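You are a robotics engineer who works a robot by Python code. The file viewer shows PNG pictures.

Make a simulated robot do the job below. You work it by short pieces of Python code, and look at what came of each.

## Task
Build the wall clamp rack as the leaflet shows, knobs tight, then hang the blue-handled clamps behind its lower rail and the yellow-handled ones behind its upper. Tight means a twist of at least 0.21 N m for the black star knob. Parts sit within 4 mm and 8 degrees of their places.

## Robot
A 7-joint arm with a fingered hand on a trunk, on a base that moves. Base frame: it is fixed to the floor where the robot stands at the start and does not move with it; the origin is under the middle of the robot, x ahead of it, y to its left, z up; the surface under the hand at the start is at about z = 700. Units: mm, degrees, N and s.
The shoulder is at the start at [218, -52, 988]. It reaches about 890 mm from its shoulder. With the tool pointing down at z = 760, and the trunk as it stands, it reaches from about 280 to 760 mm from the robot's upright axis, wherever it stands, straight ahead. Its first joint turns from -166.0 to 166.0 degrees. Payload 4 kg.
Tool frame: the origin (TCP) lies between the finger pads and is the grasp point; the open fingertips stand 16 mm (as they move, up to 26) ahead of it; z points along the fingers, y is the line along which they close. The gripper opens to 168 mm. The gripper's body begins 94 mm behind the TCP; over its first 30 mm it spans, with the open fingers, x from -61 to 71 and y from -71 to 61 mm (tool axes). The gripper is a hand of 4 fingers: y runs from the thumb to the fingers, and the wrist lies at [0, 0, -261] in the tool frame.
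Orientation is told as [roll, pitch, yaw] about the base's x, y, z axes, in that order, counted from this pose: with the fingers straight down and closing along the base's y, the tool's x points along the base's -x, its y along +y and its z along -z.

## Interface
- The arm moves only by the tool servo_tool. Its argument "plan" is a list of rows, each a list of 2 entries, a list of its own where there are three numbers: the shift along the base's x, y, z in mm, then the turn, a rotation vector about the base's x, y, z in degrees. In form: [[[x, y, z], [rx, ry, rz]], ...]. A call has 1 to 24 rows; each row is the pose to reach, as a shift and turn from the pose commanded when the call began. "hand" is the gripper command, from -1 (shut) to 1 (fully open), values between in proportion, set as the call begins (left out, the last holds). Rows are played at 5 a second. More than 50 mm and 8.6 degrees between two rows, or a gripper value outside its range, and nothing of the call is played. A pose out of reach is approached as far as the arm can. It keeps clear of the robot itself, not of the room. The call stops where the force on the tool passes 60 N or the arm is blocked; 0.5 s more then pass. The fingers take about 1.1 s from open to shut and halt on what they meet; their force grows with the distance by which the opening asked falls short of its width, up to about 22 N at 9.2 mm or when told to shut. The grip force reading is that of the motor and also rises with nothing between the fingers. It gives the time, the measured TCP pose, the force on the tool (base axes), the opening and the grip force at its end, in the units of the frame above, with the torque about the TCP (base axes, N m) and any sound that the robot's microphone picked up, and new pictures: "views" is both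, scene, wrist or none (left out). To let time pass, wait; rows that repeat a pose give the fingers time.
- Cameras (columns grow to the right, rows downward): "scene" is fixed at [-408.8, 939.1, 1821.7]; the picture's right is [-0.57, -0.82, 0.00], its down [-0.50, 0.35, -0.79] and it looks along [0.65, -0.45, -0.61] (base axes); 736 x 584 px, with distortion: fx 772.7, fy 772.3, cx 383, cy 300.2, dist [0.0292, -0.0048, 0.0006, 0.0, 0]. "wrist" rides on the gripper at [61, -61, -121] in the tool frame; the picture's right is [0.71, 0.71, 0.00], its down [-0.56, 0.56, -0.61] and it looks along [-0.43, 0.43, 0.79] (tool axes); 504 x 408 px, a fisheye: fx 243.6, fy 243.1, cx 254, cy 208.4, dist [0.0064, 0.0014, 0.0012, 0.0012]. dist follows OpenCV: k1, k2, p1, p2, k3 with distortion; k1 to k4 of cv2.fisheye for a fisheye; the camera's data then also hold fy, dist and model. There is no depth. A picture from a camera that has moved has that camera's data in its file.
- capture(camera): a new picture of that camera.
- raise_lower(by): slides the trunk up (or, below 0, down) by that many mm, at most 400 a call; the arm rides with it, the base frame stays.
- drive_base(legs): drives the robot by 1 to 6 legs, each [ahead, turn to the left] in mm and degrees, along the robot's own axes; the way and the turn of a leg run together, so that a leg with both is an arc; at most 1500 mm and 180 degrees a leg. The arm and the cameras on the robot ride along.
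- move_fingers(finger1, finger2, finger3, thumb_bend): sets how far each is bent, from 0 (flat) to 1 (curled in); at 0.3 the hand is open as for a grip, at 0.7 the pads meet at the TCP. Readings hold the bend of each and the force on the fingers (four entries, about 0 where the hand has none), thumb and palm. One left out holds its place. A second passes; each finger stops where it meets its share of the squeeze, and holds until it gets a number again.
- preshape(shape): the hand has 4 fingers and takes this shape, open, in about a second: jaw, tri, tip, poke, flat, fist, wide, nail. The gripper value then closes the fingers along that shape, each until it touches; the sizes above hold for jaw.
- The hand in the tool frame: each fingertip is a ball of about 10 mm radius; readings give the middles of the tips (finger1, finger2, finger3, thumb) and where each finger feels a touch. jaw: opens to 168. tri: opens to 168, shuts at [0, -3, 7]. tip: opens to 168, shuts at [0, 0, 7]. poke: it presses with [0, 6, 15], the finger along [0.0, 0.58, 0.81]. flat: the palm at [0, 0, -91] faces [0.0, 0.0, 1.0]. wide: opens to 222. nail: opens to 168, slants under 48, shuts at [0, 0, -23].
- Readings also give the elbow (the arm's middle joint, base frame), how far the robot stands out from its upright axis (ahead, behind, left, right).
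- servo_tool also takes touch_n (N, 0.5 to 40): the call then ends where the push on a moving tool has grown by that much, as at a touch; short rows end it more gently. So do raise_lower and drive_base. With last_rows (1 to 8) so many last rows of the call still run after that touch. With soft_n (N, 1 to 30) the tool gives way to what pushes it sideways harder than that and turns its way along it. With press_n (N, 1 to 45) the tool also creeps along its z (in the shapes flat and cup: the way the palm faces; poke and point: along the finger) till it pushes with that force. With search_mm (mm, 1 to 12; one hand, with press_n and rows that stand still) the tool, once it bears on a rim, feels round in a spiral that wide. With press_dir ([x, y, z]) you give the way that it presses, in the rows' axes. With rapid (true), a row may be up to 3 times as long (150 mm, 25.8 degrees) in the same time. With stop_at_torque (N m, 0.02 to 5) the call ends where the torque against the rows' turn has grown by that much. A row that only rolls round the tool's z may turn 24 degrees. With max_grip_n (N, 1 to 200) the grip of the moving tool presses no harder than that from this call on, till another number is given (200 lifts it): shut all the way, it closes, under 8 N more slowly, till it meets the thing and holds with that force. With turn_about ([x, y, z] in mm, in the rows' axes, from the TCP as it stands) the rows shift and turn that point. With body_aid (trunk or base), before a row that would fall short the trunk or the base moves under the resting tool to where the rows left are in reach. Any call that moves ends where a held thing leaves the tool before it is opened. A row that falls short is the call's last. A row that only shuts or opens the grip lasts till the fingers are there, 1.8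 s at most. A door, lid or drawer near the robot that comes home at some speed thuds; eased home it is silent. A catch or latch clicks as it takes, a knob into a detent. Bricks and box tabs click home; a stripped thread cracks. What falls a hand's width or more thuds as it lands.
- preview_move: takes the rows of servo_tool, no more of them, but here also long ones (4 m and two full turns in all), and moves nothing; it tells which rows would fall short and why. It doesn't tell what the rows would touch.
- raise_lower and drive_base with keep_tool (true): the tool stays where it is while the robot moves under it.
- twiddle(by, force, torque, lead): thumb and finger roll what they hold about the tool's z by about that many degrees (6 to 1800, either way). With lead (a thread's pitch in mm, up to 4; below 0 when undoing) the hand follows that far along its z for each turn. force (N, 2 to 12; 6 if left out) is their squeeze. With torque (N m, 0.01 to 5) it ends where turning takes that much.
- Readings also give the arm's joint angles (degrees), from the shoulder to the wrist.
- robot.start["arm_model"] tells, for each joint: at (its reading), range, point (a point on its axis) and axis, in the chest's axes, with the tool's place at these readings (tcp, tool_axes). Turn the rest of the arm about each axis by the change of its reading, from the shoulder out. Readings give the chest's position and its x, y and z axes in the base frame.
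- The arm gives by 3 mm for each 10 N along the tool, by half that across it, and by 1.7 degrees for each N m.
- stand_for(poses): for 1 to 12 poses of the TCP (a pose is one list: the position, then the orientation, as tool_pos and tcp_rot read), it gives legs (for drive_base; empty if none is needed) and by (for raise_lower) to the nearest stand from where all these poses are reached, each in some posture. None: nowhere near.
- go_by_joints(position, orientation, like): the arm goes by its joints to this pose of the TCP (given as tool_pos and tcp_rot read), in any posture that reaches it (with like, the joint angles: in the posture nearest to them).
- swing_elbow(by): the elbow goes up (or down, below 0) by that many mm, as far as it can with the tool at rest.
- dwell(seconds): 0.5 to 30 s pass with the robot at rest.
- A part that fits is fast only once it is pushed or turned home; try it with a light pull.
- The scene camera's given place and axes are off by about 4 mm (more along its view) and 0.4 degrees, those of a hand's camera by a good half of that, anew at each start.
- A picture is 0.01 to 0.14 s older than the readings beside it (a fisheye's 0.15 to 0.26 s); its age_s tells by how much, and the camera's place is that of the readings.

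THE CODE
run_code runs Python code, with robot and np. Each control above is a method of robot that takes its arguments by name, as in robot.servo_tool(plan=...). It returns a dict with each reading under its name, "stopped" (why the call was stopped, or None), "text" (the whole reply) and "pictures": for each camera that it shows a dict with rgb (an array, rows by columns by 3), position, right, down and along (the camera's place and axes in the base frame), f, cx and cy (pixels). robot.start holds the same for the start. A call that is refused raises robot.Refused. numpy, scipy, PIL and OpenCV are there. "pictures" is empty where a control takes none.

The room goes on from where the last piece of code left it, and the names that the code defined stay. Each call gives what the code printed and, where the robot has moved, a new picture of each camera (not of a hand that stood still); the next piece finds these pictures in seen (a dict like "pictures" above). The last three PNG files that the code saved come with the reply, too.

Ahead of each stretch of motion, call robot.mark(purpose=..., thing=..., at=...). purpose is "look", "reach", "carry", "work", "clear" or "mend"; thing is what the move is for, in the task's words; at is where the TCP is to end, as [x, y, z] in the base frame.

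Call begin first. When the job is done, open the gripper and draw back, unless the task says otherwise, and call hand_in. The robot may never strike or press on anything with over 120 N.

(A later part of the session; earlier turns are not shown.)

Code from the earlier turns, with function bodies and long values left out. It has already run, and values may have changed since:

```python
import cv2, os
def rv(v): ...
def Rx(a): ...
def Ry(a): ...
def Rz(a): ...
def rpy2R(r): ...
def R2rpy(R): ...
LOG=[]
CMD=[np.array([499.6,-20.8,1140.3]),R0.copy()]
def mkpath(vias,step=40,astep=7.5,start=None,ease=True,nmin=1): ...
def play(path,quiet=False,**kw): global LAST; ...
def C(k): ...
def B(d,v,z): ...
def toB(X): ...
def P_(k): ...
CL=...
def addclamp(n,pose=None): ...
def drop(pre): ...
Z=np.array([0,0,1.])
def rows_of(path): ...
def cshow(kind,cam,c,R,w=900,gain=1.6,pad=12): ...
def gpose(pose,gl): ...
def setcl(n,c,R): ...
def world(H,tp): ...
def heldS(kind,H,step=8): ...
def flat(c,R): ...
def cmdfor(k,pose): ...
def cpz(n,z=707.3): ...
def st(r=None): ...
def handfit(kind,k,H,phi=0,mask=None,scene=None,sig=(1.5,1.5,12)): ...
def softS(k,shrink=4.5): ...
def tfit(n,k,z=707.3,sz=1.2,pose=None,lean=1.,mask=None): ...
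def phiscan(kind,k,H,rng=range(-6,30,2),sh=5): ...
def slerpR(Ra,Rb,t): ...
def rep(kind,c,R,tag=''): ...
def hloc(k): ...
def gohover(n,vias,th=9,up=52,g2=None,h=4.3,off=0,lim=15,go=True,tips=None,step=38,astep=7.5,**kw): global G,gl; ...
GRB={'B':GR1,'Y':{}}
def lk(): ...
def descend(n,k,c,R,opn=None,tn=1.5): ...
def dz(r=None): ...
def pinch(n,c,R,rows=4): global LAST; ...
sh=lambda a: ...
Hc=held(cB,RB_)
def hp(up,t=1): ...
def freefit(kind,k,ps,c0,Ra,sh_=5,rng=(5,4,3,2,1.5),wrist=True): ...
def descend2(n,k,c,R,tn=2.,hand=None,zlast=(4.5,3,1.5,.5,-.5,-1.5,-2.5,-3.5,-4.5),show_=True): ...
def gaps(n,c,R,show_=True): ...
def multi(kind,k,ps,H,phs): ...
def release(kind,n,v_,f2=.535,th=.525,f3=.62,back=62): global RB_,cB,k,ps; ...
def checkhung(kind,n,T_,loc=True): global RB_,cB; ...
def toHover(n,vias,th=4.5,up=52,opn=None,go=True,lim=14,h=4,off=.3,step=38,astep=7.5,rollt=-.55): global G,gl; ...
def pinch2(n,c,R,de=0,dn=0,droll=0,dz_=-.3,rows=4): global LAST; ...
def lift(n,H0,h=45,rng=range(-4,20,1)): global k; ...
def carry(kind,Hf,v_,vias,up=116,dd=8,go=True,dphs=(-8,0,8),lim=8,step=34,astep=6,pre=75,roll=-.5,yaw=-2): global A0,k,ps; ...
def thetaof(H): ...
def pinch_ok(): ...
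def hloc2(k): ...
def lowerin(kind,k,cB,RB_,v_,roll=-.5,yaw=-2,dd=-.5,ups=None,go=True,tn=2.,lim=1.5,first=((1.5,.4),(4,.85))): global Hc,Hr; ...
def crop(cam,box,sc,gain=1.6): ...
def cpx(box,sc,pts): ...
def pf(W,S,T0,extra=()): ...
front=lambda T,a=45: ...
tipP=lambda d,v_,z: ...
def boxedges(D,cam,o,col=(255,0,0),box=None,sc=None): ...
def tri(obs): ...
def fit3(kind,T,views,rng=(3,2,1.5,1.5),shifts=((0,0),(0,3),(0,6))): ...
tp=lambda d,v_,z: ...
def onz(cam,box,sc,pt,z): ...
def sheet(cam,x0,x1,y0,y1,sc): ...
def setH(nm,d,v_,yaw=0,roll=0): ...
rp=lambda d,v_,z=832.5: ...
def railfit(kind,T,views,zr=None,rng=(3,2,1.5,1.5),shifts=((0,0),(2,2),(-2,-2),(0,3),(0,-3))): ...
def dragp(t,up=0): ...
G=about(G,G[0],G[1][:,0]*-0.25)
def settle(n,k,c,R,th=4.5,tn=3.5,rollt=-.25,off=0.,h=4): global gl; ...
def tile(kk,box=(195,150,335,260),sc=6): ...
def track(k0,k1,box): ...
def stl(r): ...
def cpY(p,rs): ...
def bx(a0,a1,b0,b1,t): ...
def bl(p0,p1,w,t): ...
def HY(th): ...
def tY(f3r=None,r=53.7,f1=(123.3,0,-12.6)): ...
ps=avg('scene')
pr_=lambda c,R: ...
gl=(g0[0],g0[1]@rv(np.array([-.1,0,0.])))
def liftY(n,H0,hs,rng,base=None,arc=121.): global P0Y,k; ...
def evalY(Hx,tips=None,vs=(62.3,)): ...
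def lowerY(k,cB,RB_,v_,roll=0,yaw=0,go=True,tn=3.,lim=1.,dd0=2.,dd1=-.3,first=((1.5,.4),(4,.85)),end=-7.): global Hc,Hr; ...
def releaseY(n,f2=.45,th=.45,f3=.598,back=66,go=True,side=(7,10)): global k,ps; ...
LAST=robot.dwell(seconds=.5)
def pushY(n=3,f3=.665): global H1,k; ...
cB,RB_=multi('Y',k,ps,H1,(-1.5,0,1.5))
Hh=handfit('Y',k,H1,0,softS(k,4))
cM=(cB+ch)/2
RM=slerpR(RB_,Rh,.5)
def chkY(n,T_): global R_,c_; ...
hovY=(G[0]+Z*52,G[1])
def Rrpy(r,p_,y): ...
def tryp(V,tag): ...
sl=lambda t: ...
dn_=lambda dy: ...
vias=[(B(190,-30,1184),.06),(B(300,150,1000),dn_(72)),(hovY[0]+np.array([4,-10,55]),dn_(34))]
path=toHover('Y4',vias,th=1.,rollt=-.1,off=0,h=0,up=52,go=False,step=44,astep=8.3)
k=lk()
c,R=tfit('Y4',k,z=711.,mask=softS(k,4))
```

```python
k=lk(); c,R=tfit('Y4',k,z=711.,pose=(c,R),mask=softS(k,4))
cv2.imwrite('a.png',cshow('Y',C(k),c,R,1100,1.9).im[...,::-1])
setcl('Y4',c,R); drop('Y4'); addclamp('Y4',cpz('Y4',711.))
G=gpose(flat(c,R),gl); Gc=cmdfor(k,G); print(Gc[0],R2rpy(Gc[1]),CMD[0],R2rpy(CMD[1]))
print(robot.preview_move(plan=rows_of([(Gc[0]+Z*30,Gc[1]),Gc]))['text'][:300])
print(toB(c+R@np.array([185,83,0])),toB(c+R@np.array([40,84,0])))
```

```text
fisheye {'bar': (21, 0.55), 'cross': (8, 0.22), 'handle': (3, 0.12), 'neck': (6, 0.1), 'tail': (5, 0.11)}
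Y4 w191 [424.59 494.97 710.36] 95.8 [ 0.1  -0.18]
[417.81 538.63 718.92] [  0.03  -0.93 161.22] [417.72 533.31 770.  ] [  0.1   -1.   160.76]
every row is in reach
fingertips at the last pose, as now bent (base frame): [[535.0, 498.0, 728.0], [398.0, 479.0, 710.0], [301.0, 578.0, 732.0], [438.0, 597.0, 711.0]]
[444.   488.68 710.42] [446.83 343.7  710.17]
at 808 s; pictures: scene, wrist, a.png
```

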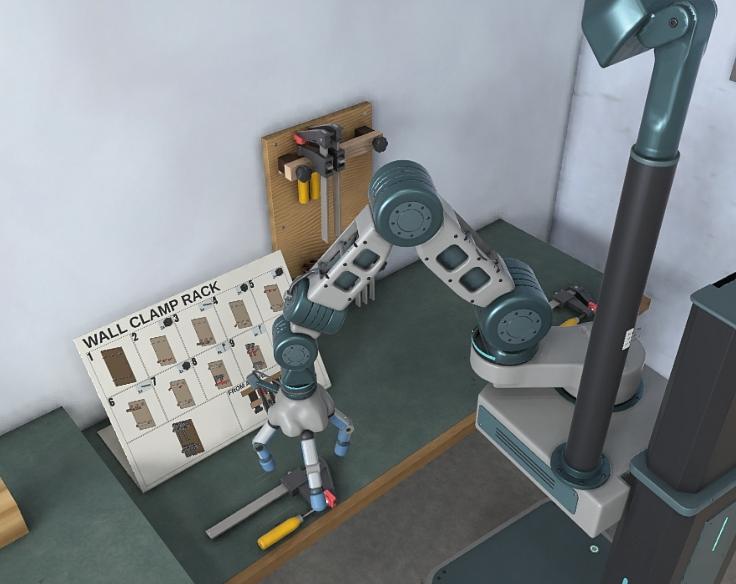

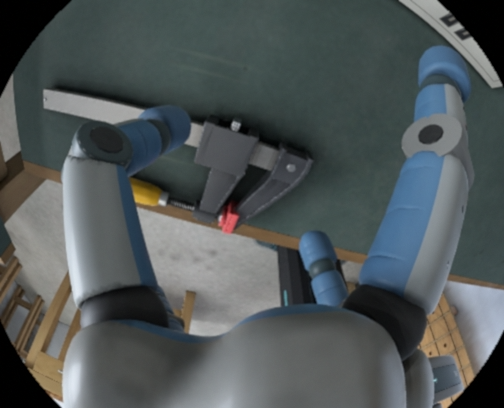

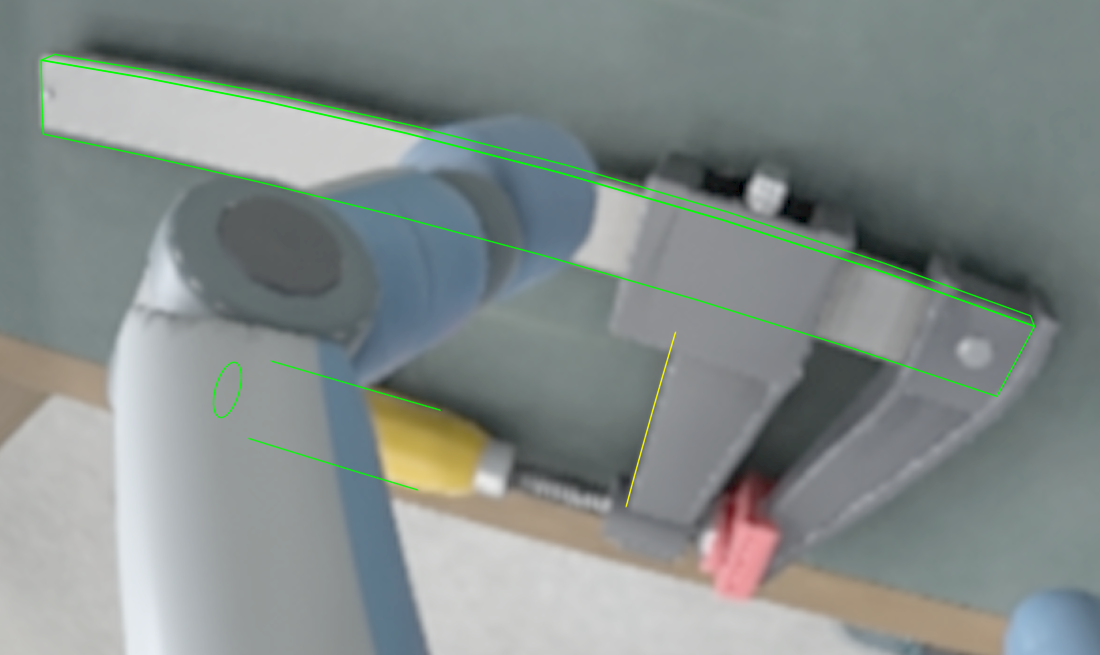

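```python
k,c,R=descend2('Y4',k,c,R,tn=2.5,zlast=(4.5,3,1.5,.5,-.3,-1,-1.7))
```

```text
812.0 stopped in row 12: the force on the tool changed by as much as was asked; the commanded pose now lies on the row's line, as far along as the tool got F [0.22 0.18 0.5 ] tq 0.029 tcp [365.53 345.91 716.4 ] fk [365.97 347.89 717.12] [ 11.3  89.  165.6] [-57.1, -6.8, 43.0, 114.5, -1.1, 22.8, 173.4] [0.1, 0.6, 0.0, 0.0, 0.3, 0.1] None
812.0 tip pos [417.5, 537.7, 716.4] [0.2, -1.0, 160.8] F [0.2, 0.2, 0.5] tq [-0.03, -0.01, 0.03] bend [0.05, 0.45, 0.04, 0.45] ff [0.1, 0.6, 0.0, 0.0, 0.3, 0.1] tips [[123.8, 0.2, -13.3], [-0.1, 62.7, 7.3], [-123.9, -0.2, -12.7], [0.3, -62.0, 6.0]] touch-tip [None, [6.6, 3.3, 10.3], None, [6.2, -4.6, 10.5]] stopped in row 12: the force on the tool changed by as much as was asked; the commanded pose now lies on the row's line, as far along as the tool got None
   fisheye {'bar': (19, 0.07), 'cross': (7, 0.22), 'neck': (6, 0.09), 'tail': (4, 0.11)}
Y4 w192 [424.61 494.06 711.13] 95.4 [-0.17  0.05]
thumb gap,n,c 10.1 -0.5 -0.6  f2 gap,n,c 10.8 0.1 -1.9
at 812 s; pictures: scene, wrist, a.png
```

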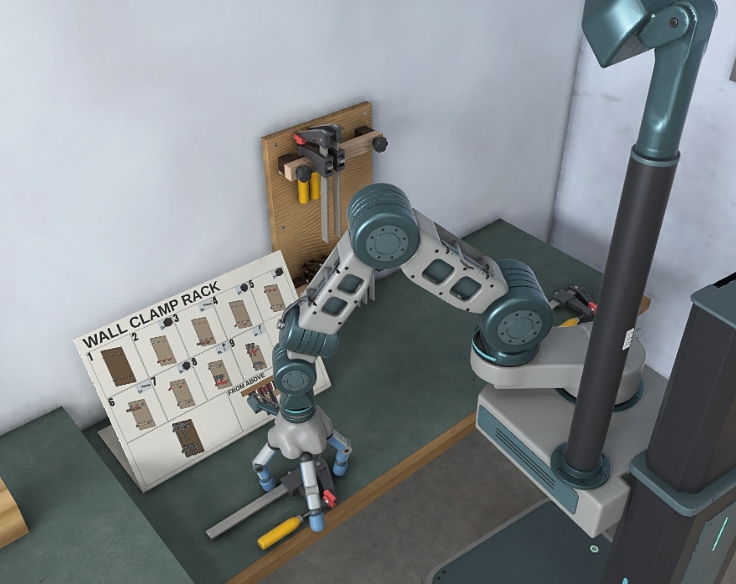

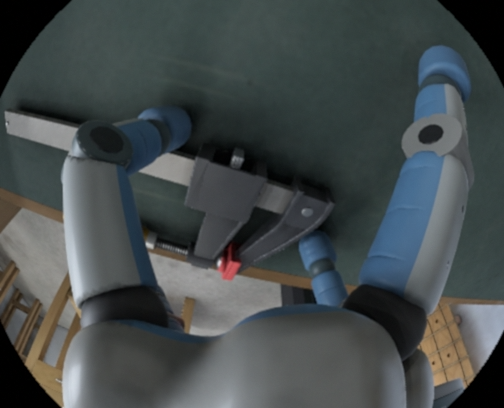

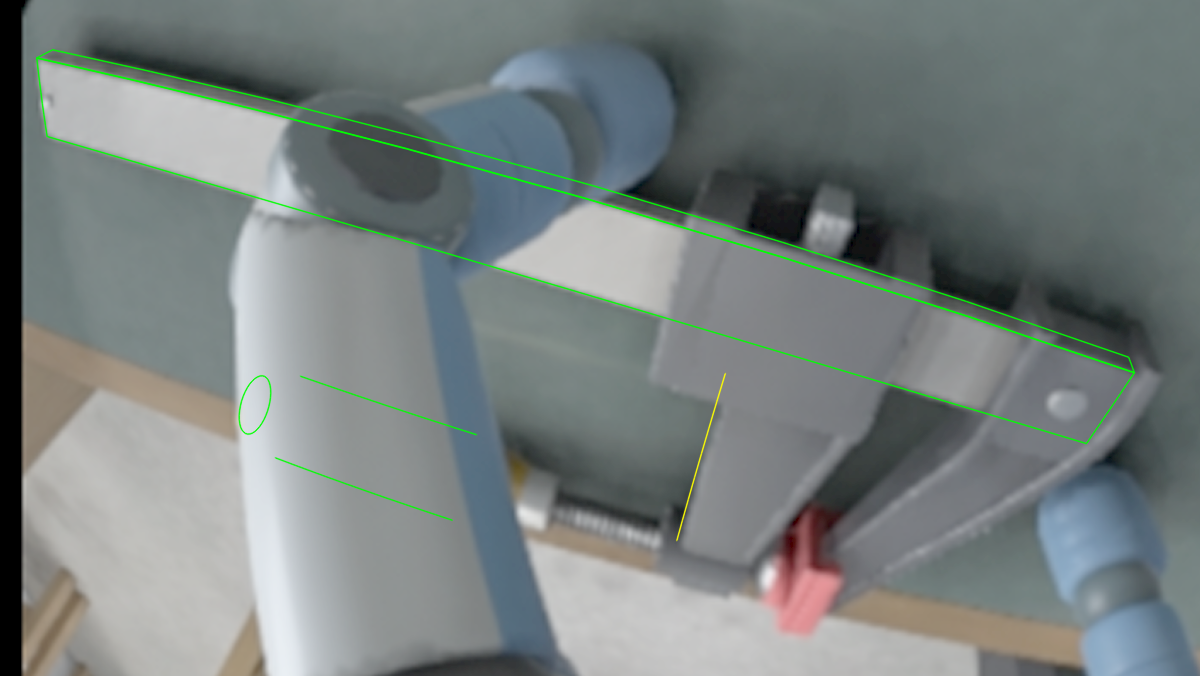

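```python
k,c,R,H0=pinch2('Y4',c,R,de=-.35,dn=1.5,droll=0,dz_=.7,rows=6); ok_=pinch_ok(); print(ok_)
def liftY2(n,H0,prof,rng):
    global k
    drop(n); p_,Q_=CMD[0].copy(),CMD[1].copy(); nn=-Q_[:,0]*[1,1,0]; nn/=np.linalg.norm(nn)
    pth=[(p_+Z*h+nn*s_,rv(Z*y_)@Q_) for h,s_,y_ in prof]
    tx=robot.preview_move(plan=rows_of(pth))['text'].split('\n')[0]; print(tx); assert tx.startswith('every')
    robot.mark(purpose='carry',thing='yellow-handled clamp',at=pth[-1][0].tolist())
    play(pth,quiet=True); st(); print(LAST['joint angles'])
    k=lk(); ph=phiscan('Y',k,H0,rng); H1=handfit('Y',k,H0,ph,softS(k,4))
    cv2.imwrite('a.png',cshow('Y',C(k),*world(H1,P_(k)),1100,1.7).im[...,::-1])
    c_,R_=world(H1,P_(k)); print('handle end',toB(c_+R_@np.array([178,72.4,0])),'tail',(c_+R_@np.array([243,9,0]))); return H1
if ok_:
    H1=liftY2('Y4',H0,[(4,0,0),(11,.4,0),(20,1.4,0),(30,3,0),(41,5.5,0),(52,8,0),(62,8,0),(71,3,1),(78,-6,2.5),(83,-17,4),(85,-25,5),(85,-28,5.5),(85,-28,5.5)],range(18,42,1))
```

```text
813.6 tip pos [415.5, 538.1, 716.5] [0.2, -1.0, 160.7] F [0.62, 0.09, 0.18] tq [-0.06, -0.01, -0.01] bend [0.12, 0.5, 0.12, 0.5] ff [0.0, 20.5, 0.0, 0.0, 21.8, 0.1] tips [[116.4, -0.5, -5.6], [1.0, 51.8, 6.0], [-116.1, -0.1, -5.7], [-1.1, -50.6, 6.3]] touch-tip [None, [-2.1, -5.7, -0.5], None, [0.8, 5.1, -0.3]] None None
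   fisheye {'bar': (21, 0.14), 'cross': (7, 0.12), 'hend': (3, 0.3), 'neck': (6, 0.15), 'tail': (4, 0.11)}
Y4 w193 [423.97 493.83 710.75] 95.4 [0.09 0.7 ]
tips [[-3.0, 24.7, 0.3], [90.9, -16.2, -0.0]] apart 102.4
True
every row is in reach
816.4 tip pos [442.7, 530.5, 802.6] [0.2, -0.7, 166.6] F [0.4, -0.6, -3.9] tq [-0.09, -0.1, 0.03] bend [0.27, 0.5, 0.21, 0.5] ff [0.1, 20.5, 0.0, 0.0, 25.3, 0.0] tips [[98.3, -0.6, 3.9], [1.0, 51.8, 6.0], [-104.8, 0.4, 2.5], [-1.1, -50.6, 6.3]] touch-tip [None, [-0.7, -5.7, 1.9], None, [1.2, 5.2, -0.3]] None None
[-56.6, -3.8, 28.3, 115.9, -0.7, 36.1, 164.2]
[(18, 11), (19, 9), (20, 12), (21, 16), (22, 19), (23, 23), (24, 23), (25, 20), (26, 22), (27, 23), (28, 24), (29, 24), (30, 30), (31, 32), (32, 32), (33, 26), (34, 20), (35, 16), (36, 14), (37, 12), (38, 14), (39, 16), (40, 14), (41, 17)]
   fisheye {'bar': (22, 0.1), 'cross': (7, 0.2), 'handle': (1, 0.05), 'neck': (6, 0.13), 'tail': (5, 0.09)}
w194 theta 29.5 clamp incline [-11.8 -24.9] tips [[-3.0, 25.9, -0.8], [90.9, -15.0, 0.3]]
handle end [406.06 457.34 739.72] tail [410.71 720.73 753.89]
at 816 s; pictures: scene, wrist, a.png
```

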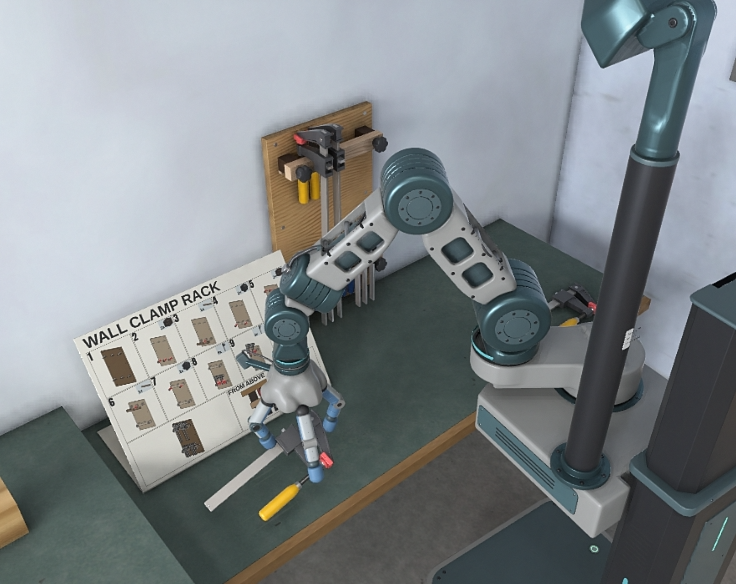

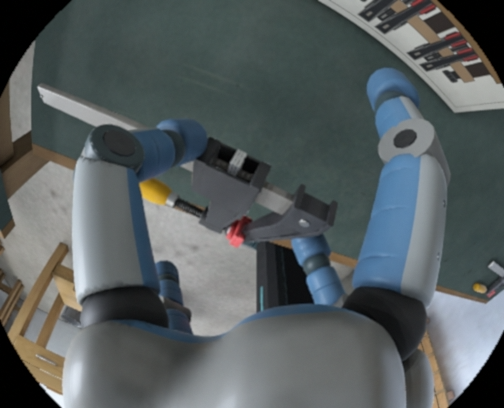

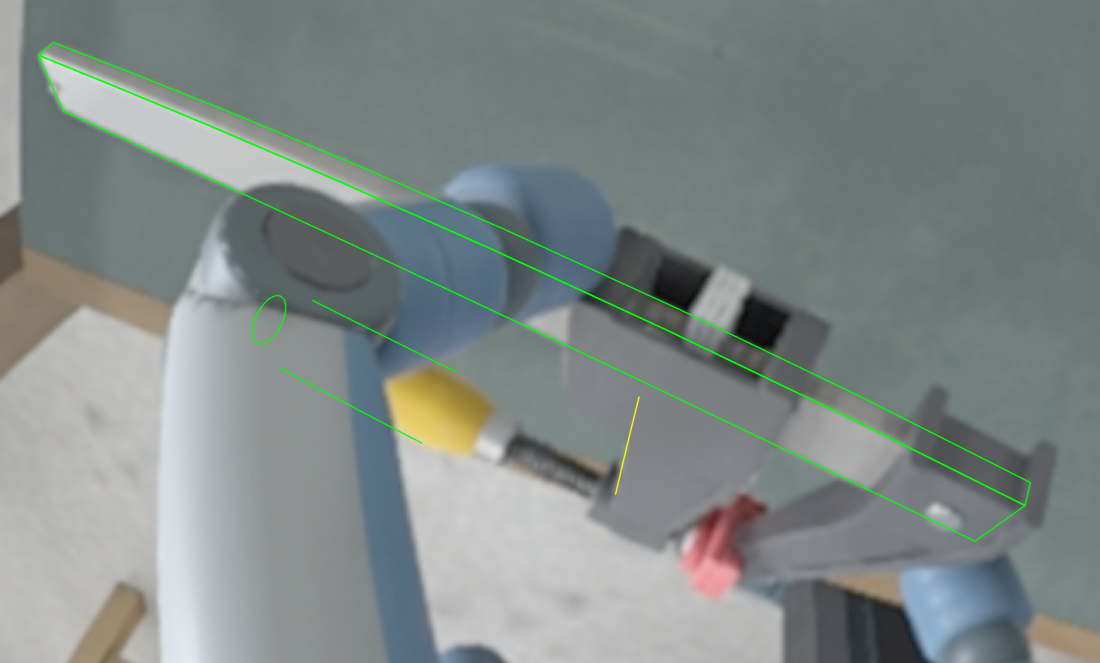

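```python
pushY(3,.685)
evalY(H1,None,(-32.3,-62.3))
```

```text
clock=817.5; stopped=None; contact_force=[0.4, 0.2, -3.7]; grip_width=119.2; bend=[0.06, 0.5, 0.38, 0.5]; finger forces=[0.0, 20.0, 0.0, 0.0, 25.0, 0.0]; fingertips=[[123.6, 0.7, -12.0], [-0.5, 51.8, 7.5], [-76.3, 0.5, 12.4], [-1.1, -50.6, 6.3]]
817.5 fingers pos [442.7, 530.8, 803.0] [0.2, -0.9, 166.5] F [-0.01, 0.02, -4.1] tq [-0.11, -0.11, -0.04] bend [0.06, 0.5, 0.38, 0.5] ff [0.0, 20.0, 0.0, 0.0, 25.0, 0.0] tips [[123.6, 0.7, -12.0], [-0.5, 51.8, 7.5], [-76.3, 0.5, 12.4], [-1.1, -50.6, 6.3]] touch-tip [None, [0.5, -5.4, -0.3], None, [1.1, 5.2, 0.6]] None None
clock=818.5; stopped=None; contact_force=[0.9, 0.6, -5.5]; grip_width=119.3; bend=[0.06, 0.5, 0.52, 0.5]; finger forces=[0.0, 19.9, 0.4, 0.0, 24.9, 0.0]; fingertips=[[123.6, 0.7, -12.0], [-0.5, 51.8, 7.5], [-44.4, -0.1, 16.0], [-1.1, -50.6, 6.3]]
818.5 fingers pos [442.7, 530.8, 803.0] [0.2, -0.9, 166.5] F [-0.06, -0.25, -4.1] tq [-0.06, -0.09, 0.0] bend [0.06, 0.5, 0.52, 0.5] ff [0.0, 19.9, 0.4, 0.0, 24.9, 0.0] tips [[123.6, 0.7, -12.0], [-0.5, 51.8, 7.5], [-44.4, -0.1, 16.0], [-1.1, -50.6, 6.3]] touch-tip [None, [0.8, -5.7, -0.1], [4.8, -0.4, 7.7], [1.5, 5.4, -0.2]] None None
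clock=819.4; stopped=None; contact_force=[-0.7, 0.5, -4.1]; grip_width=119.3; bend=[0.06, 0.5, 0.6, 0.5]; finger forces=[0.1, 20.4, 4.6, 0.0, 32.8, 0.1]; fingertips=[[123.6, 0.7, -12.0], [-0.5, 51.8, 7.5], [-28.1, 0.4, 12.2], [-1.1, -50.6, 6.3]]
819.4 fingers pos [442.7, 530.8, 803.0] [0.2, -0.9, 166.5] F [0.02, -0.01, -4.33] tq [-0.08, -0.07, -0.04] bend [0.06, 0.5, 0.6, 0.5] ff [0.1, 20.4, 4.6, 0.0, 32.8, 0.1] tips [[123.6, 0.7, -12.0], [-0.5, 51.8, 7.5], [-28.1, 0.4, 12.2], [-1.1, -50.6, 6.3]] touch-tip [None, [0.3, -6.1, -0.7], [5.3, -0.4, 5.3], [-1.1, 3.1, 1.3]] None None
[(26, 9), (27, 12), (28, 14), (29, 18), (30, 20), (31, 23), (32, 22), (33, 23), (34, 20), (35, 23), (36, 40), (37, 40), (38, 31), (39, 20), (40, 18), (41, 17), (42, 18), (43, 16), (44, 17), (45, 17), (46, 12), (47, 14), (48, 13), (49, 12), (50, 11), (51, 9), (52, 8), (53, 9), (54, 8), (55, 6)]
   fisheye {'bar': (21, 0.1), 'cross': (9, 0.1), 'handle': (2, 0.14), 'neck': (6, 0.25), 'tail': (5, 0.1)}
w195 theta 36.9 clamp incline [-14.1 -30.6] tips [[-2.3, 28.1, -0.8], [90.6, -15.0, 0.1]]
handle end z 727.8640379009778 tail [415.56 719.93 745.71] [[-2.6, -93.9, -60.0], [-2.3, 28.1, -0.8], [54.9, 29.1, 11.8], [90.6, -15.0, 0.1]]
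-32.3 36.9 {'RU': (2.8, 'f3t'), 'NUR': (4.4, 'f3d')} [(17, array([ 63.56, -57.23,  18.08,  79.26, -66.79,  11.57,  13.44])), (18, array([ 54.52, -45.7 ,  16.99, 101.98, -66.47,   3.63,  -6.88]))]
-62.3 36.9 {'RU': (2.8, 'f3t'), 'NUR': (1.1, 'f3d'), 'studUR': (12.8, 'f3d')} [(13, array([ 66.66, -56.21,  21.95,  73.55, -71.21,  12.66,  15.03])), (3, array([ 24.56,   4.68,  16.13, 116.28, -81.09,  11.39, -23.06]))]
at 819 s; pictures: scene, wrist, a.png
```

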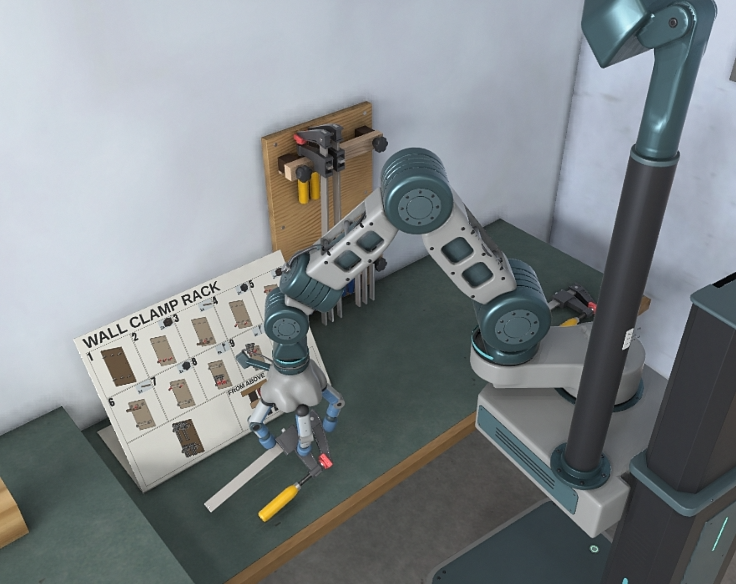

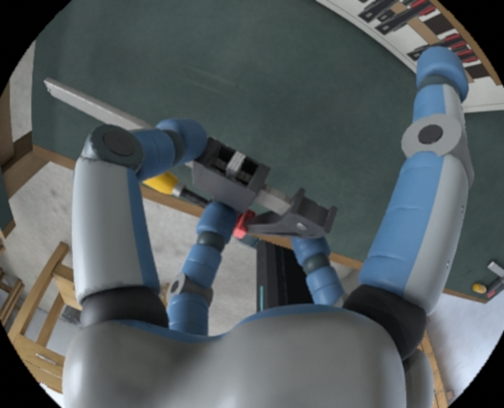

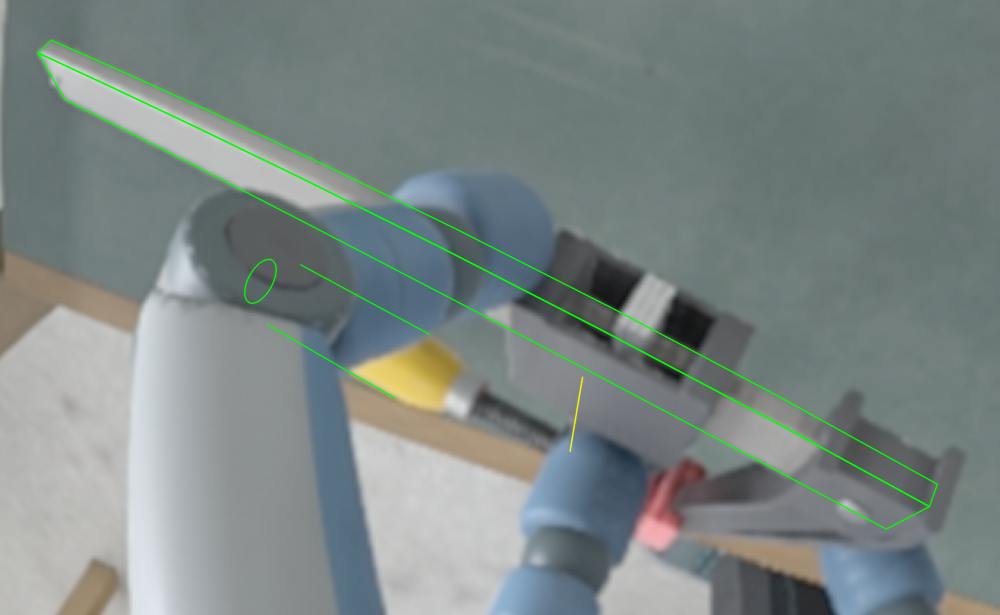

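```python
Hf=H1
def robclear(path,H):
    S=heldS('Y',H); o=[]
    for i,(p_,Q_) in enumerate(path):
        W=S[:,:3]@Q_.T+p_; rr=np.hypot(W[:,0]-180,W[:,1]-84); o.append((round(float(rr.min())),round(float(W[rr.argmin(),2])),round(float(W[:,2].min()))))
    return o
vias=[(('+',6,-14,55),.05),((500,380,990),.42),(B(235,20,1150),.78),(B(195,-25,1245),.95)]
path=carry('Y',Hf,-34,vias,up=128,dd=10,go=False,dphs=(-4,0,4),step=36,astep=6.6,pre=75,roll=0,yaw=0)
print(robclear(path,Hf)); print([p_[0].round(0).tolist() for p_ in path])
print(robot.preview_move(plan=rows_of(path[1::2]+[path[-1]]))['text'].split('\n')[0][:300])
```

```text
29 rows 153
clear {'RU': (12.0, 'held', np.float64(24.5)), 'board': (13.2, 'held', 26)}
clear {'RU': (11.9, 'held', np.float64(24.5)), 'board': (13.0, 'held', 25), 'SU2': (19.7, 'held', 26)}
clear {'RU': (11.9, 'held', np.float64(24.5)), 'SU2': (15.0, 'held', 25), 'board': (13.3, 'held', 26)}
every row is in reach
[(469, 784, 743), (462, 807, 772), (452, 827, 788), (443, 842, 799), (435, 855, 809), (427, 868, 816), (421, 879, 823), (416, 891, 829), (413, 903, 836), (413, 918, 844), (414, 934, 855), (412, 884, 867), (406, 881, 881), (402, 895, 891), (394, 901, 901), (383, 920, 913), (375, 932, 925), (372, 945, 938), (374, 959, 953), (381, 974, 969), (391, 991, 987), (405, 1010, 1007), (422, 1031, 1029), (443, 1233, 1054), (456, 1262, 1084), (488, 1267, 1090), (522, 1266, 1089), (540, 1265, 1088), (540, 1265, 1088)]
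[[444.0, 526.0, 819.0], [448.0, 517.0, 852.0], [452.0, 506.0, 875.0], [457.0, 493.0, 893.0], [462.0, 479.0, 909.0], [468.0, 464.0, 923.0], [473.0, 448.0, 935.0], [479.0, 431.0, 948.0], [486.0, 414.0, 960.0], [493.0, 397.0, 974.0], [500.0, 381.0, 989.0], [507.0, 364.0, 1006.0], [516.0, 345.0, 1023.0], [525.0, 326.0, 1041.0], [535.0, 307.0, 1059.0], [545.0, 288.0, 1077.0], [556.0, 270.0, 1096.0], [566.0, 253.0, 1115.0], [577.0, 238.0, 1136.0], [587.0, 225.0, 1156.0], [597.0, 214.0, 1178.0], [607.0, 204.0, 1201.0], [619.0, 195.0, 1225.0], [632.0, 187.0, 1251.0], [647.0, 179.0, 1282.0], [679.0, 179.0, 1287.0], [714.0, 183.0, 1286.0], [731.0, 186.0, 1285.0], [731.0, 186.0, 1285.0]]
every row is in reach
at 819 s; pictures: scene, wrist
```

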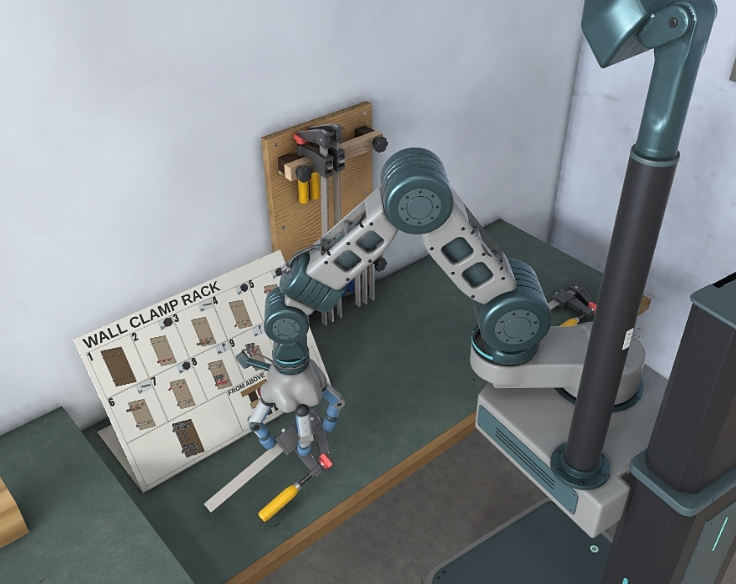

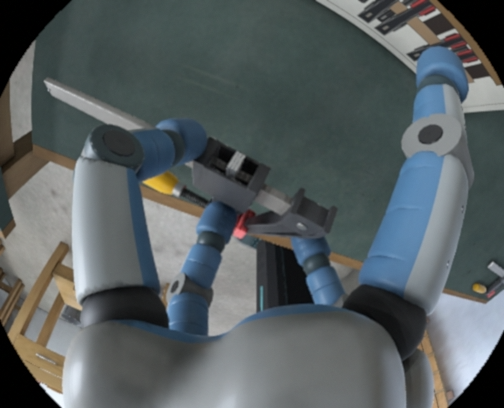

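```python
carry('Y',Hf,-34,vias,up=128,dd=10,dphs=(-4,0,4),step=36,astep=6.6,pre=75,roll=0,yaw=0)
def aboveY(v_,dd0=1.5,dd1=-.8):
    global cB,RB_,cM,RM,Hh
    cB,RB_=multi('Y',k,ps,H1,(-1.5,0,1.5))
    Hh=handfit('Y',k,H1,0,softS(k,4)); rep('Y',*world(Hh,P_(k)),'hand only')
    ch,Rh=world(Hh,P_(k)); cM=(cB+ch)/2; cM[2]=ch[2]+.5; RM=slerpR(RB_,Rh,.5); rep('Y',cM,RM,'mean')
    return lowerY(k,cM,RM,v_,go=False,dd0=dd0,dd1=dd1)
path=aboveY(-32.3)
```

```text
29 rows 153
clear {'RU': (12.0, 'held', np.float64(24.5)), 'board': (13.2, 'held', 26)}
clear {'RU': (11.9, 'held', np.float64(24.5)), 'board': (13.0, 'held', 25), 'SU2': (19.7, 'held', 26)}
clear {'RU': (11.9, 'held', np.float64(24.5)), 'SU2': (15.0, 'held', 25), 'board': (13.3, 'held', 26)}
every row is in reach
826.5 fingers pos [730.5, 186.8, 1285.8] [74.6, 19.6, -33.0] F [0.2, 0.6, -4.7] tq [-0.02, 0.1, 0.02] bend [0.06, 0.5, 0.61, 0.5] ff [0.1, 19.4, 4.8, 0.1, 28.8, 0.0] tips [[123.6, 0.7, -12.0], [-0.4, 50.9, 6.3], [-26.3, 0.1, 12.5], [-0.1, -51.7, 5.5]] touch-tip [None, [0.7, -5.1, 0.9], [6.7, -1.1, 2.0], [0.5, 5.3, 3.0]] None None
[53.9, -43.8, 13.5, 74.8, -73.0, 15.1, 21.9]
   fisheye {'bar': (22, 0.38), 'cross': (3, 0.25), 'neck': (5, 0.47), 'tail': (5, 0.13)}
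   radial {'bar': (30, 0.14), 'cross': (9, 0.16), 'handle': (18, 0.07), 'hend': (3, 0.11), 'neck': (6, 0.18), 'tail': (5, 0.62)}
both bar@rail [  97.   -33.2 1260.7] handle end [  25.1  -31.5 1144.9] pad [  24.5  -31.2 1290.4] rot about u,v,z [-0.11  0.24  1.55]
-1.5 theta 38.2 score 36.0 70.8 [[0.2, 27.6, 1.6], [56.6, 28.5, 12.0], [93.3, -15.6, 0.6]]
   fisheye {'bar': (22, 0.38), 'cross': (3, 0.21), 'neck': (5, 0.44), 'tail': (5, 0.12)}
   radial {'bar': (30, 0.14), 'cross': (9, 0.21), 'handle': (18, 0.07), 'hend': (3, 0.18), 'neck': (6, 0.17), 'tail': (5, 0.66)}
both bar@rail [  97.   -33.2 1260.7] handle end [  25.1  -31.5 1144.9] pad [  24.5  -31.2 1290.4] rot about u,v,z [-0.11  0.25  1.57]
0 theta 38.2 score 36.0 70.8 [[0.2, 27.6, 1.6], [56.6, 28.5, 12.0], [93.3, -15.6, 0.6]]
   fisheye {'bar': (22, 0.36), 'cross': (3, 0.46), 'neck': (5, 0.37), 'tail': (5, 0.2)}
   radial {'bar': (30, 0.14), 'cross': (9, 0.22), 'handle': (18, 0.06), 'hend': (3, 0.11), 'neck': (6, 0.16), 'tail': (5, 0.71)}
both bar@rail [  97.   -33.2 1260.7] handle end [  25.1  -31.5 1144.9] pad [  24.5  -31.3 1290.4] rot about u,v,z [-0.08  0.24  1.5 ]
1.5 theta 38.2 score 35.9 70.5 [[0.2, 27.7, 1.5], [56.6, 28.5, 12.0], [93.3, -15.6, 0.6]]
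BEST bar@rail [  97.   -33.2 1260.7] handle end [  25.1  -31.5 1144.9] pad [  24.5  -31.2 1290.4] rot about u,v,z [-0.11  0.24  1.55]
   fisheye {'bar': (20, 0.17), 'cross': (9, 0.38), 'neck': (6, 0.18), 'tail': (5, 0.1)}
w196 theta 36.9 clamp incline [-57.3  -0.4] tips [[-2.6, 26.4, 1.1], [90.6, -16.6, 1.5]]
hand only bar@rail [  95.9  -32.8 1257.9] handle end [  24.3  -32.7 1142. ] pad [  23.4  -32.7 1287.5] rot about u,v,z [0.03 0.37 0.06]
mean bar@rail [  96.5  -33.  1258.4] handle end [  24.7  -32.1 1142.6] pad [  23.9  -32.  1288.1] rot about u,v,z [-0.04  0.3   0.8 ]
22 up0 128.4 {'board': (1.2, 'held', 15.0), 'RU': (1.0, 'held', 15.0), 'SU2': (7.9, 'held', 3.5)}
hand only {'RU': (4.7, 'f3t'), 'NUR': (6.6, 'f3d')}
every row is in reach
at 826 s; pictures: scene, wrist, a.png, b.png
```

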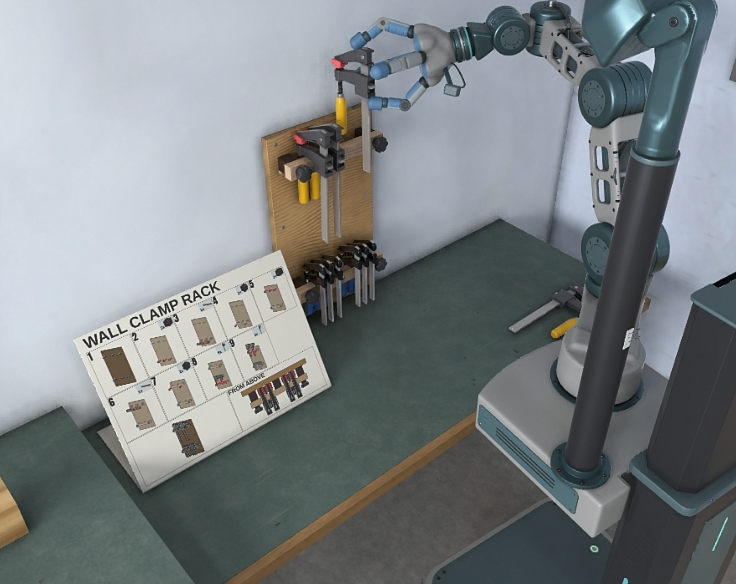

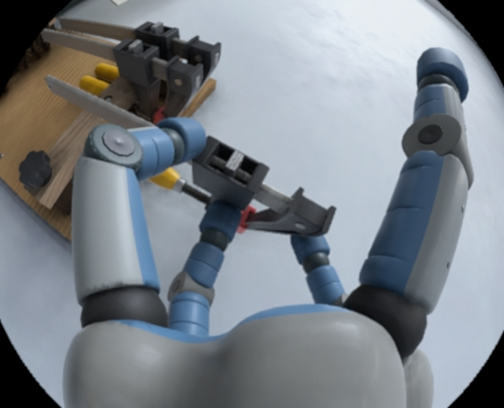

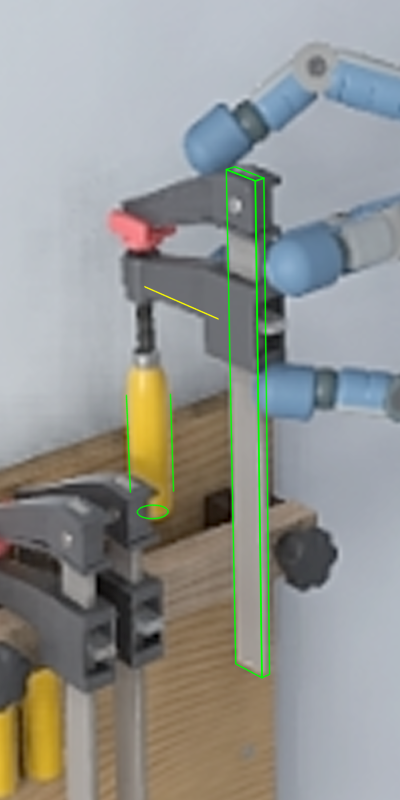

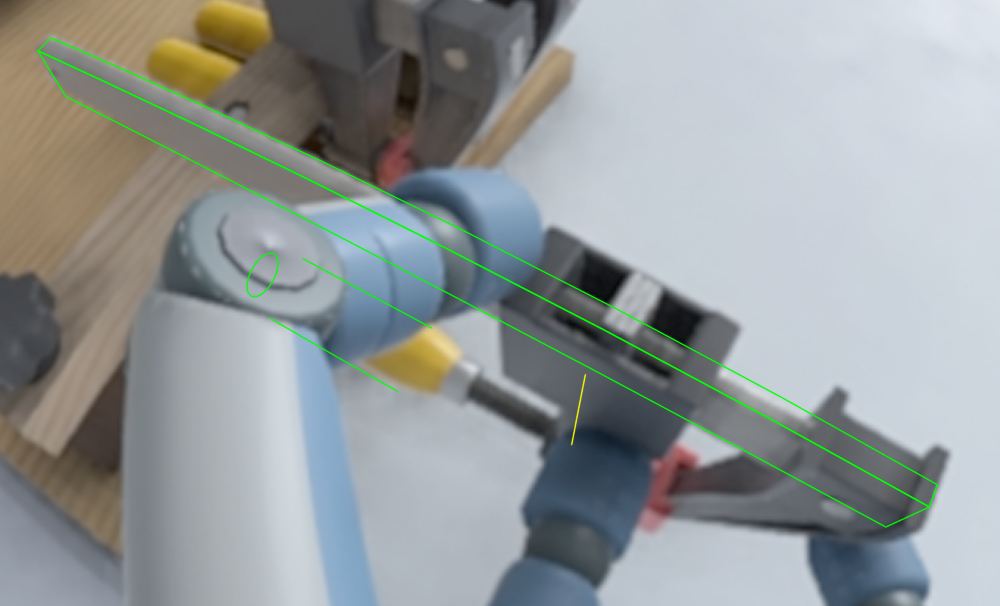

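```python
r=lowerY(k,cM,RM,-32.3,dd0=1.5,dd1=-.8,tn=3.5,lim=.4)
rep('Y',*world(Hc,tuple(CMD)),'now')
releaseY('Y4',go=False)
```

```text
22 up0 128.4 {'board': (1.2, 'held', 15.0), 'RU': (1.0, 'held', 15.0), 'SU2': (7.9, 'held', 3.5)}
hand only {'RU': (4.7, 'f3t'), 'NUR': (6.6, 'f3d')}
every row is in reach
833.5 stopped in row 21: the force on the tool changed by as much as was asked; the commanded pose now lies on the row's line, as far along as the tool got F [-0.71 -0.02 -2.6 ] tq -0.033 tcp [  82.68  -38.08 1155.6 ] fk [  83.8   -37.67 1154.95] [109.8  14.3  54.9] [61.1, -54.8, 19.4, 96.9, -64.0, 3.6, -4.4] [0.0, 20.0, 4.9, 0.0, 29.2, 0.0] None
833.5 fingers pos [742.1, 188.3, 1155.6] [74.8, 19.2, -33.7] F [-0.7, -0.1, -2.6] tq [0.03, 0.02, -0.01] bend [0.06, 0.5, 0.61, 0.5] ff [0.0, 20.0, 4.9, 0.0, 29.2, 0.0] tips [[123.6, 0.7, -12.0], [-0.4, 50.9, 6.3], [-26.3, 0.1, 12.5], [-0.1, -51.7, 5.5]] touch-tip [None, [0.3, -6.2, 0.5], [6.5, -2.9, 1.6], [0.0, 4.6, 3.1]] stopped in row 21: the force on the tool changed by as much as was asked; the commanded pose now lies on the row's line, as far along as the tool got None
now bar@rail [  84.7  -32.5 1129.1] handle end [  12.   -32.9 1013.8] pad [  12.4  -32.1 1159.3] rot about u,v,z [-0.31 -0.17  0.22]
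{'RU': (3.4, 'f3d', 0), 'NUR': (5.9, 'f3d', 0), 'Y4bar': (0.4, 'f4t', 0), 'Y4fj': (6.4, 'f2d', 0), 'Y4fj2': (7.0, 'f2t', 0), 'Y4col': (1.3, 'f3t', np.float64(0.25)), 'Y4arm': (-3.8, 'f3t', 0)}
at 834 s; pictures: scene, wrist
```

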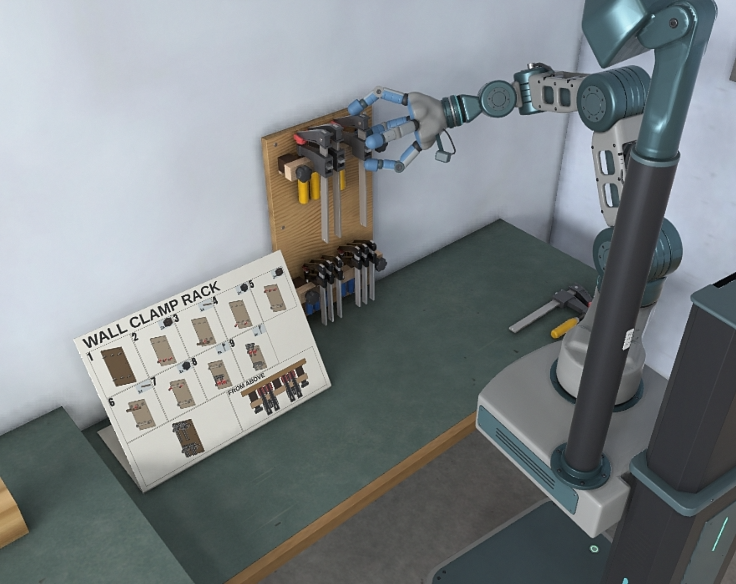

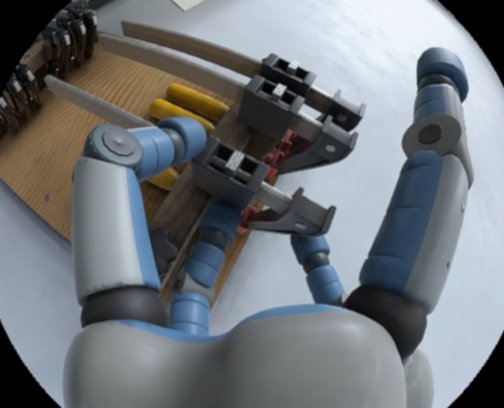

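```python
T_=releaseY('Y4')
chkY('Y4',T_)
CL['Y3']=[544.,-293.,96.5]; drop('Y3'); addclamp('Y3',cpz('Y3',711.))
GRB['Y']={'lo':np.array([91.,-18.6]),'hi':np.array([-4.4,21.5])}
vias=[(B(190,-135,1180),.07),(B(280,-310,950),.62)]
path=toHover('Y3',vias,th=1.,rollt=-.1,off=0,h=0,up=52,go=False,step=42,astep=8.1)
print([(p_[0].round(0).tolist(),round(R2rpy(p_[1])[2])) for p_ in path])
print(robot.preview_move(plan=rows_of(path[1::2]+[path[-1],G]))['text'].split('\n')[0][:300])
```

```text
clock=834.8; stopped=None; contact_force=[0.4, -0.1, 0.8]; grip_width=124.4; bend=[0.06, 0.45, 0.58, 0.45]; finger forces=[0.0, 0.1, 0.1, 0.0, 0.0, 0.1]; fingertips=[[123.6, 0.7, -12.0], [-0.5, 62.0, 5.9], [-35.1, 0.2, 8.3], [0.2, -61.3, 7.4]]
834.8 fingers pos [742.2, 188.1, 1155.6] [74.8, 19.2, -33.7] F [-0.17, -0.13, -0.44] tq [-0.02, 0.01, 0.01] bend [0.06, 0.45, 0.58, 0.45] ff [0.0, 0.1, 0.1, 0.0, 0.0, 0.1] tips [[123.6, 0.7, -12.0], [-0.5, 62.0, 5.9], [-35.1, 0.2, 8.3], [0.2, -61.3, 7.4]] touch-tip [None, None, None, None] None None
836.4 fingers pos [712.2, 122.2, 1186.6] [74.8, 19.1, -33.7] F [-0.1, 0.7, 0.5] tq [-0.01, 0.0, -0.01] bend [0.06, 0.45, 0.59, 0.45] ff [0.0, 0.0, 0.1, 0.0, 0.1, 0.0] tips [[123.6, 0.7, -12.0], [-0.5, 62.0, 5.9], [-31.7, 0.1, 6.6], [0.2, -61.3, 7.4]] touch-tip [None, None, None, None] None None
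[48.3, 63.0] bar@rail [  85.4  -33.3 1128.8] handle end [  10.8  -32.5 1014.8] pad [  13.7  -32.2 1160.3] rot about u,v,z [-0.1  -1.13  0.79]
[49.8, 64.2] bar@rail [  85.1  -32.9 1128.6] handle end [   9.9  -32.8 1014.8] pad [  13.4  -32.9 1160.3] rot about u,v,z [ 0.03 -1.38  0.06]
[49.3, 65.1] bar@rail [  84.9  -33.  1128.5] handle end [   9.5  -32.6 1014.9] pad [  13.2  -32.5 1160.4] rot about u,v,z [-0.04 -1.46  0.37]
Y4 bar@rail [  84.9  -33.  1128.5] handle end [   9.5  -32.6 1014.9] pad [  13.2  -32.5 1160.4] rot about u,v,z [-0.04 -1.46  0.37]
22 rows [  0.1  -1.  163.7] 
 half {} 
 open {} 
 as is {}
down {}
every row is in reach
[([695.0, 112.0, 1187.0], -36), ([659.0, 91.0, 1183.0], -41), ([639.0, 69.0, 1176.0], -48), ([629.0, 50.0, 1164.0], -56), ([620.0, 32.0, 1148.0], -64), ([612.0, 15.0, 1128.0], -74), ([606.0, -2.0, 1106.0], -84), ([601.0, -18.0, 1082.0], -94), ([596.0, -34.0, 1056.0], -105), ([592.0, -50.0, 1029.0], -115), ([588.0, -67.0, 1003.0], -125), ([583.0, -84.0, 977.0], -135), ([578.0, -102.0, 953.0], -144), ([572.0, -121.0, 930.0], -152), ([566.0, -140.0, 906.0], -160), ([561.0, -159.0, 882.0], -167), ([555.0, -179.0, 858.0], -174), ([550.0, -199.0, 833.0], 179), ([545.0, -219.0, 808.0], 173), ([540.0, -240.0, 783.0], 167), ([538.0, -250.0, 770.0], 164), ([538.0, -250.0, 770.0], 164)]
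every row is in reach
at 836 s; pictures: scene, wrist, a.png, b.png
```

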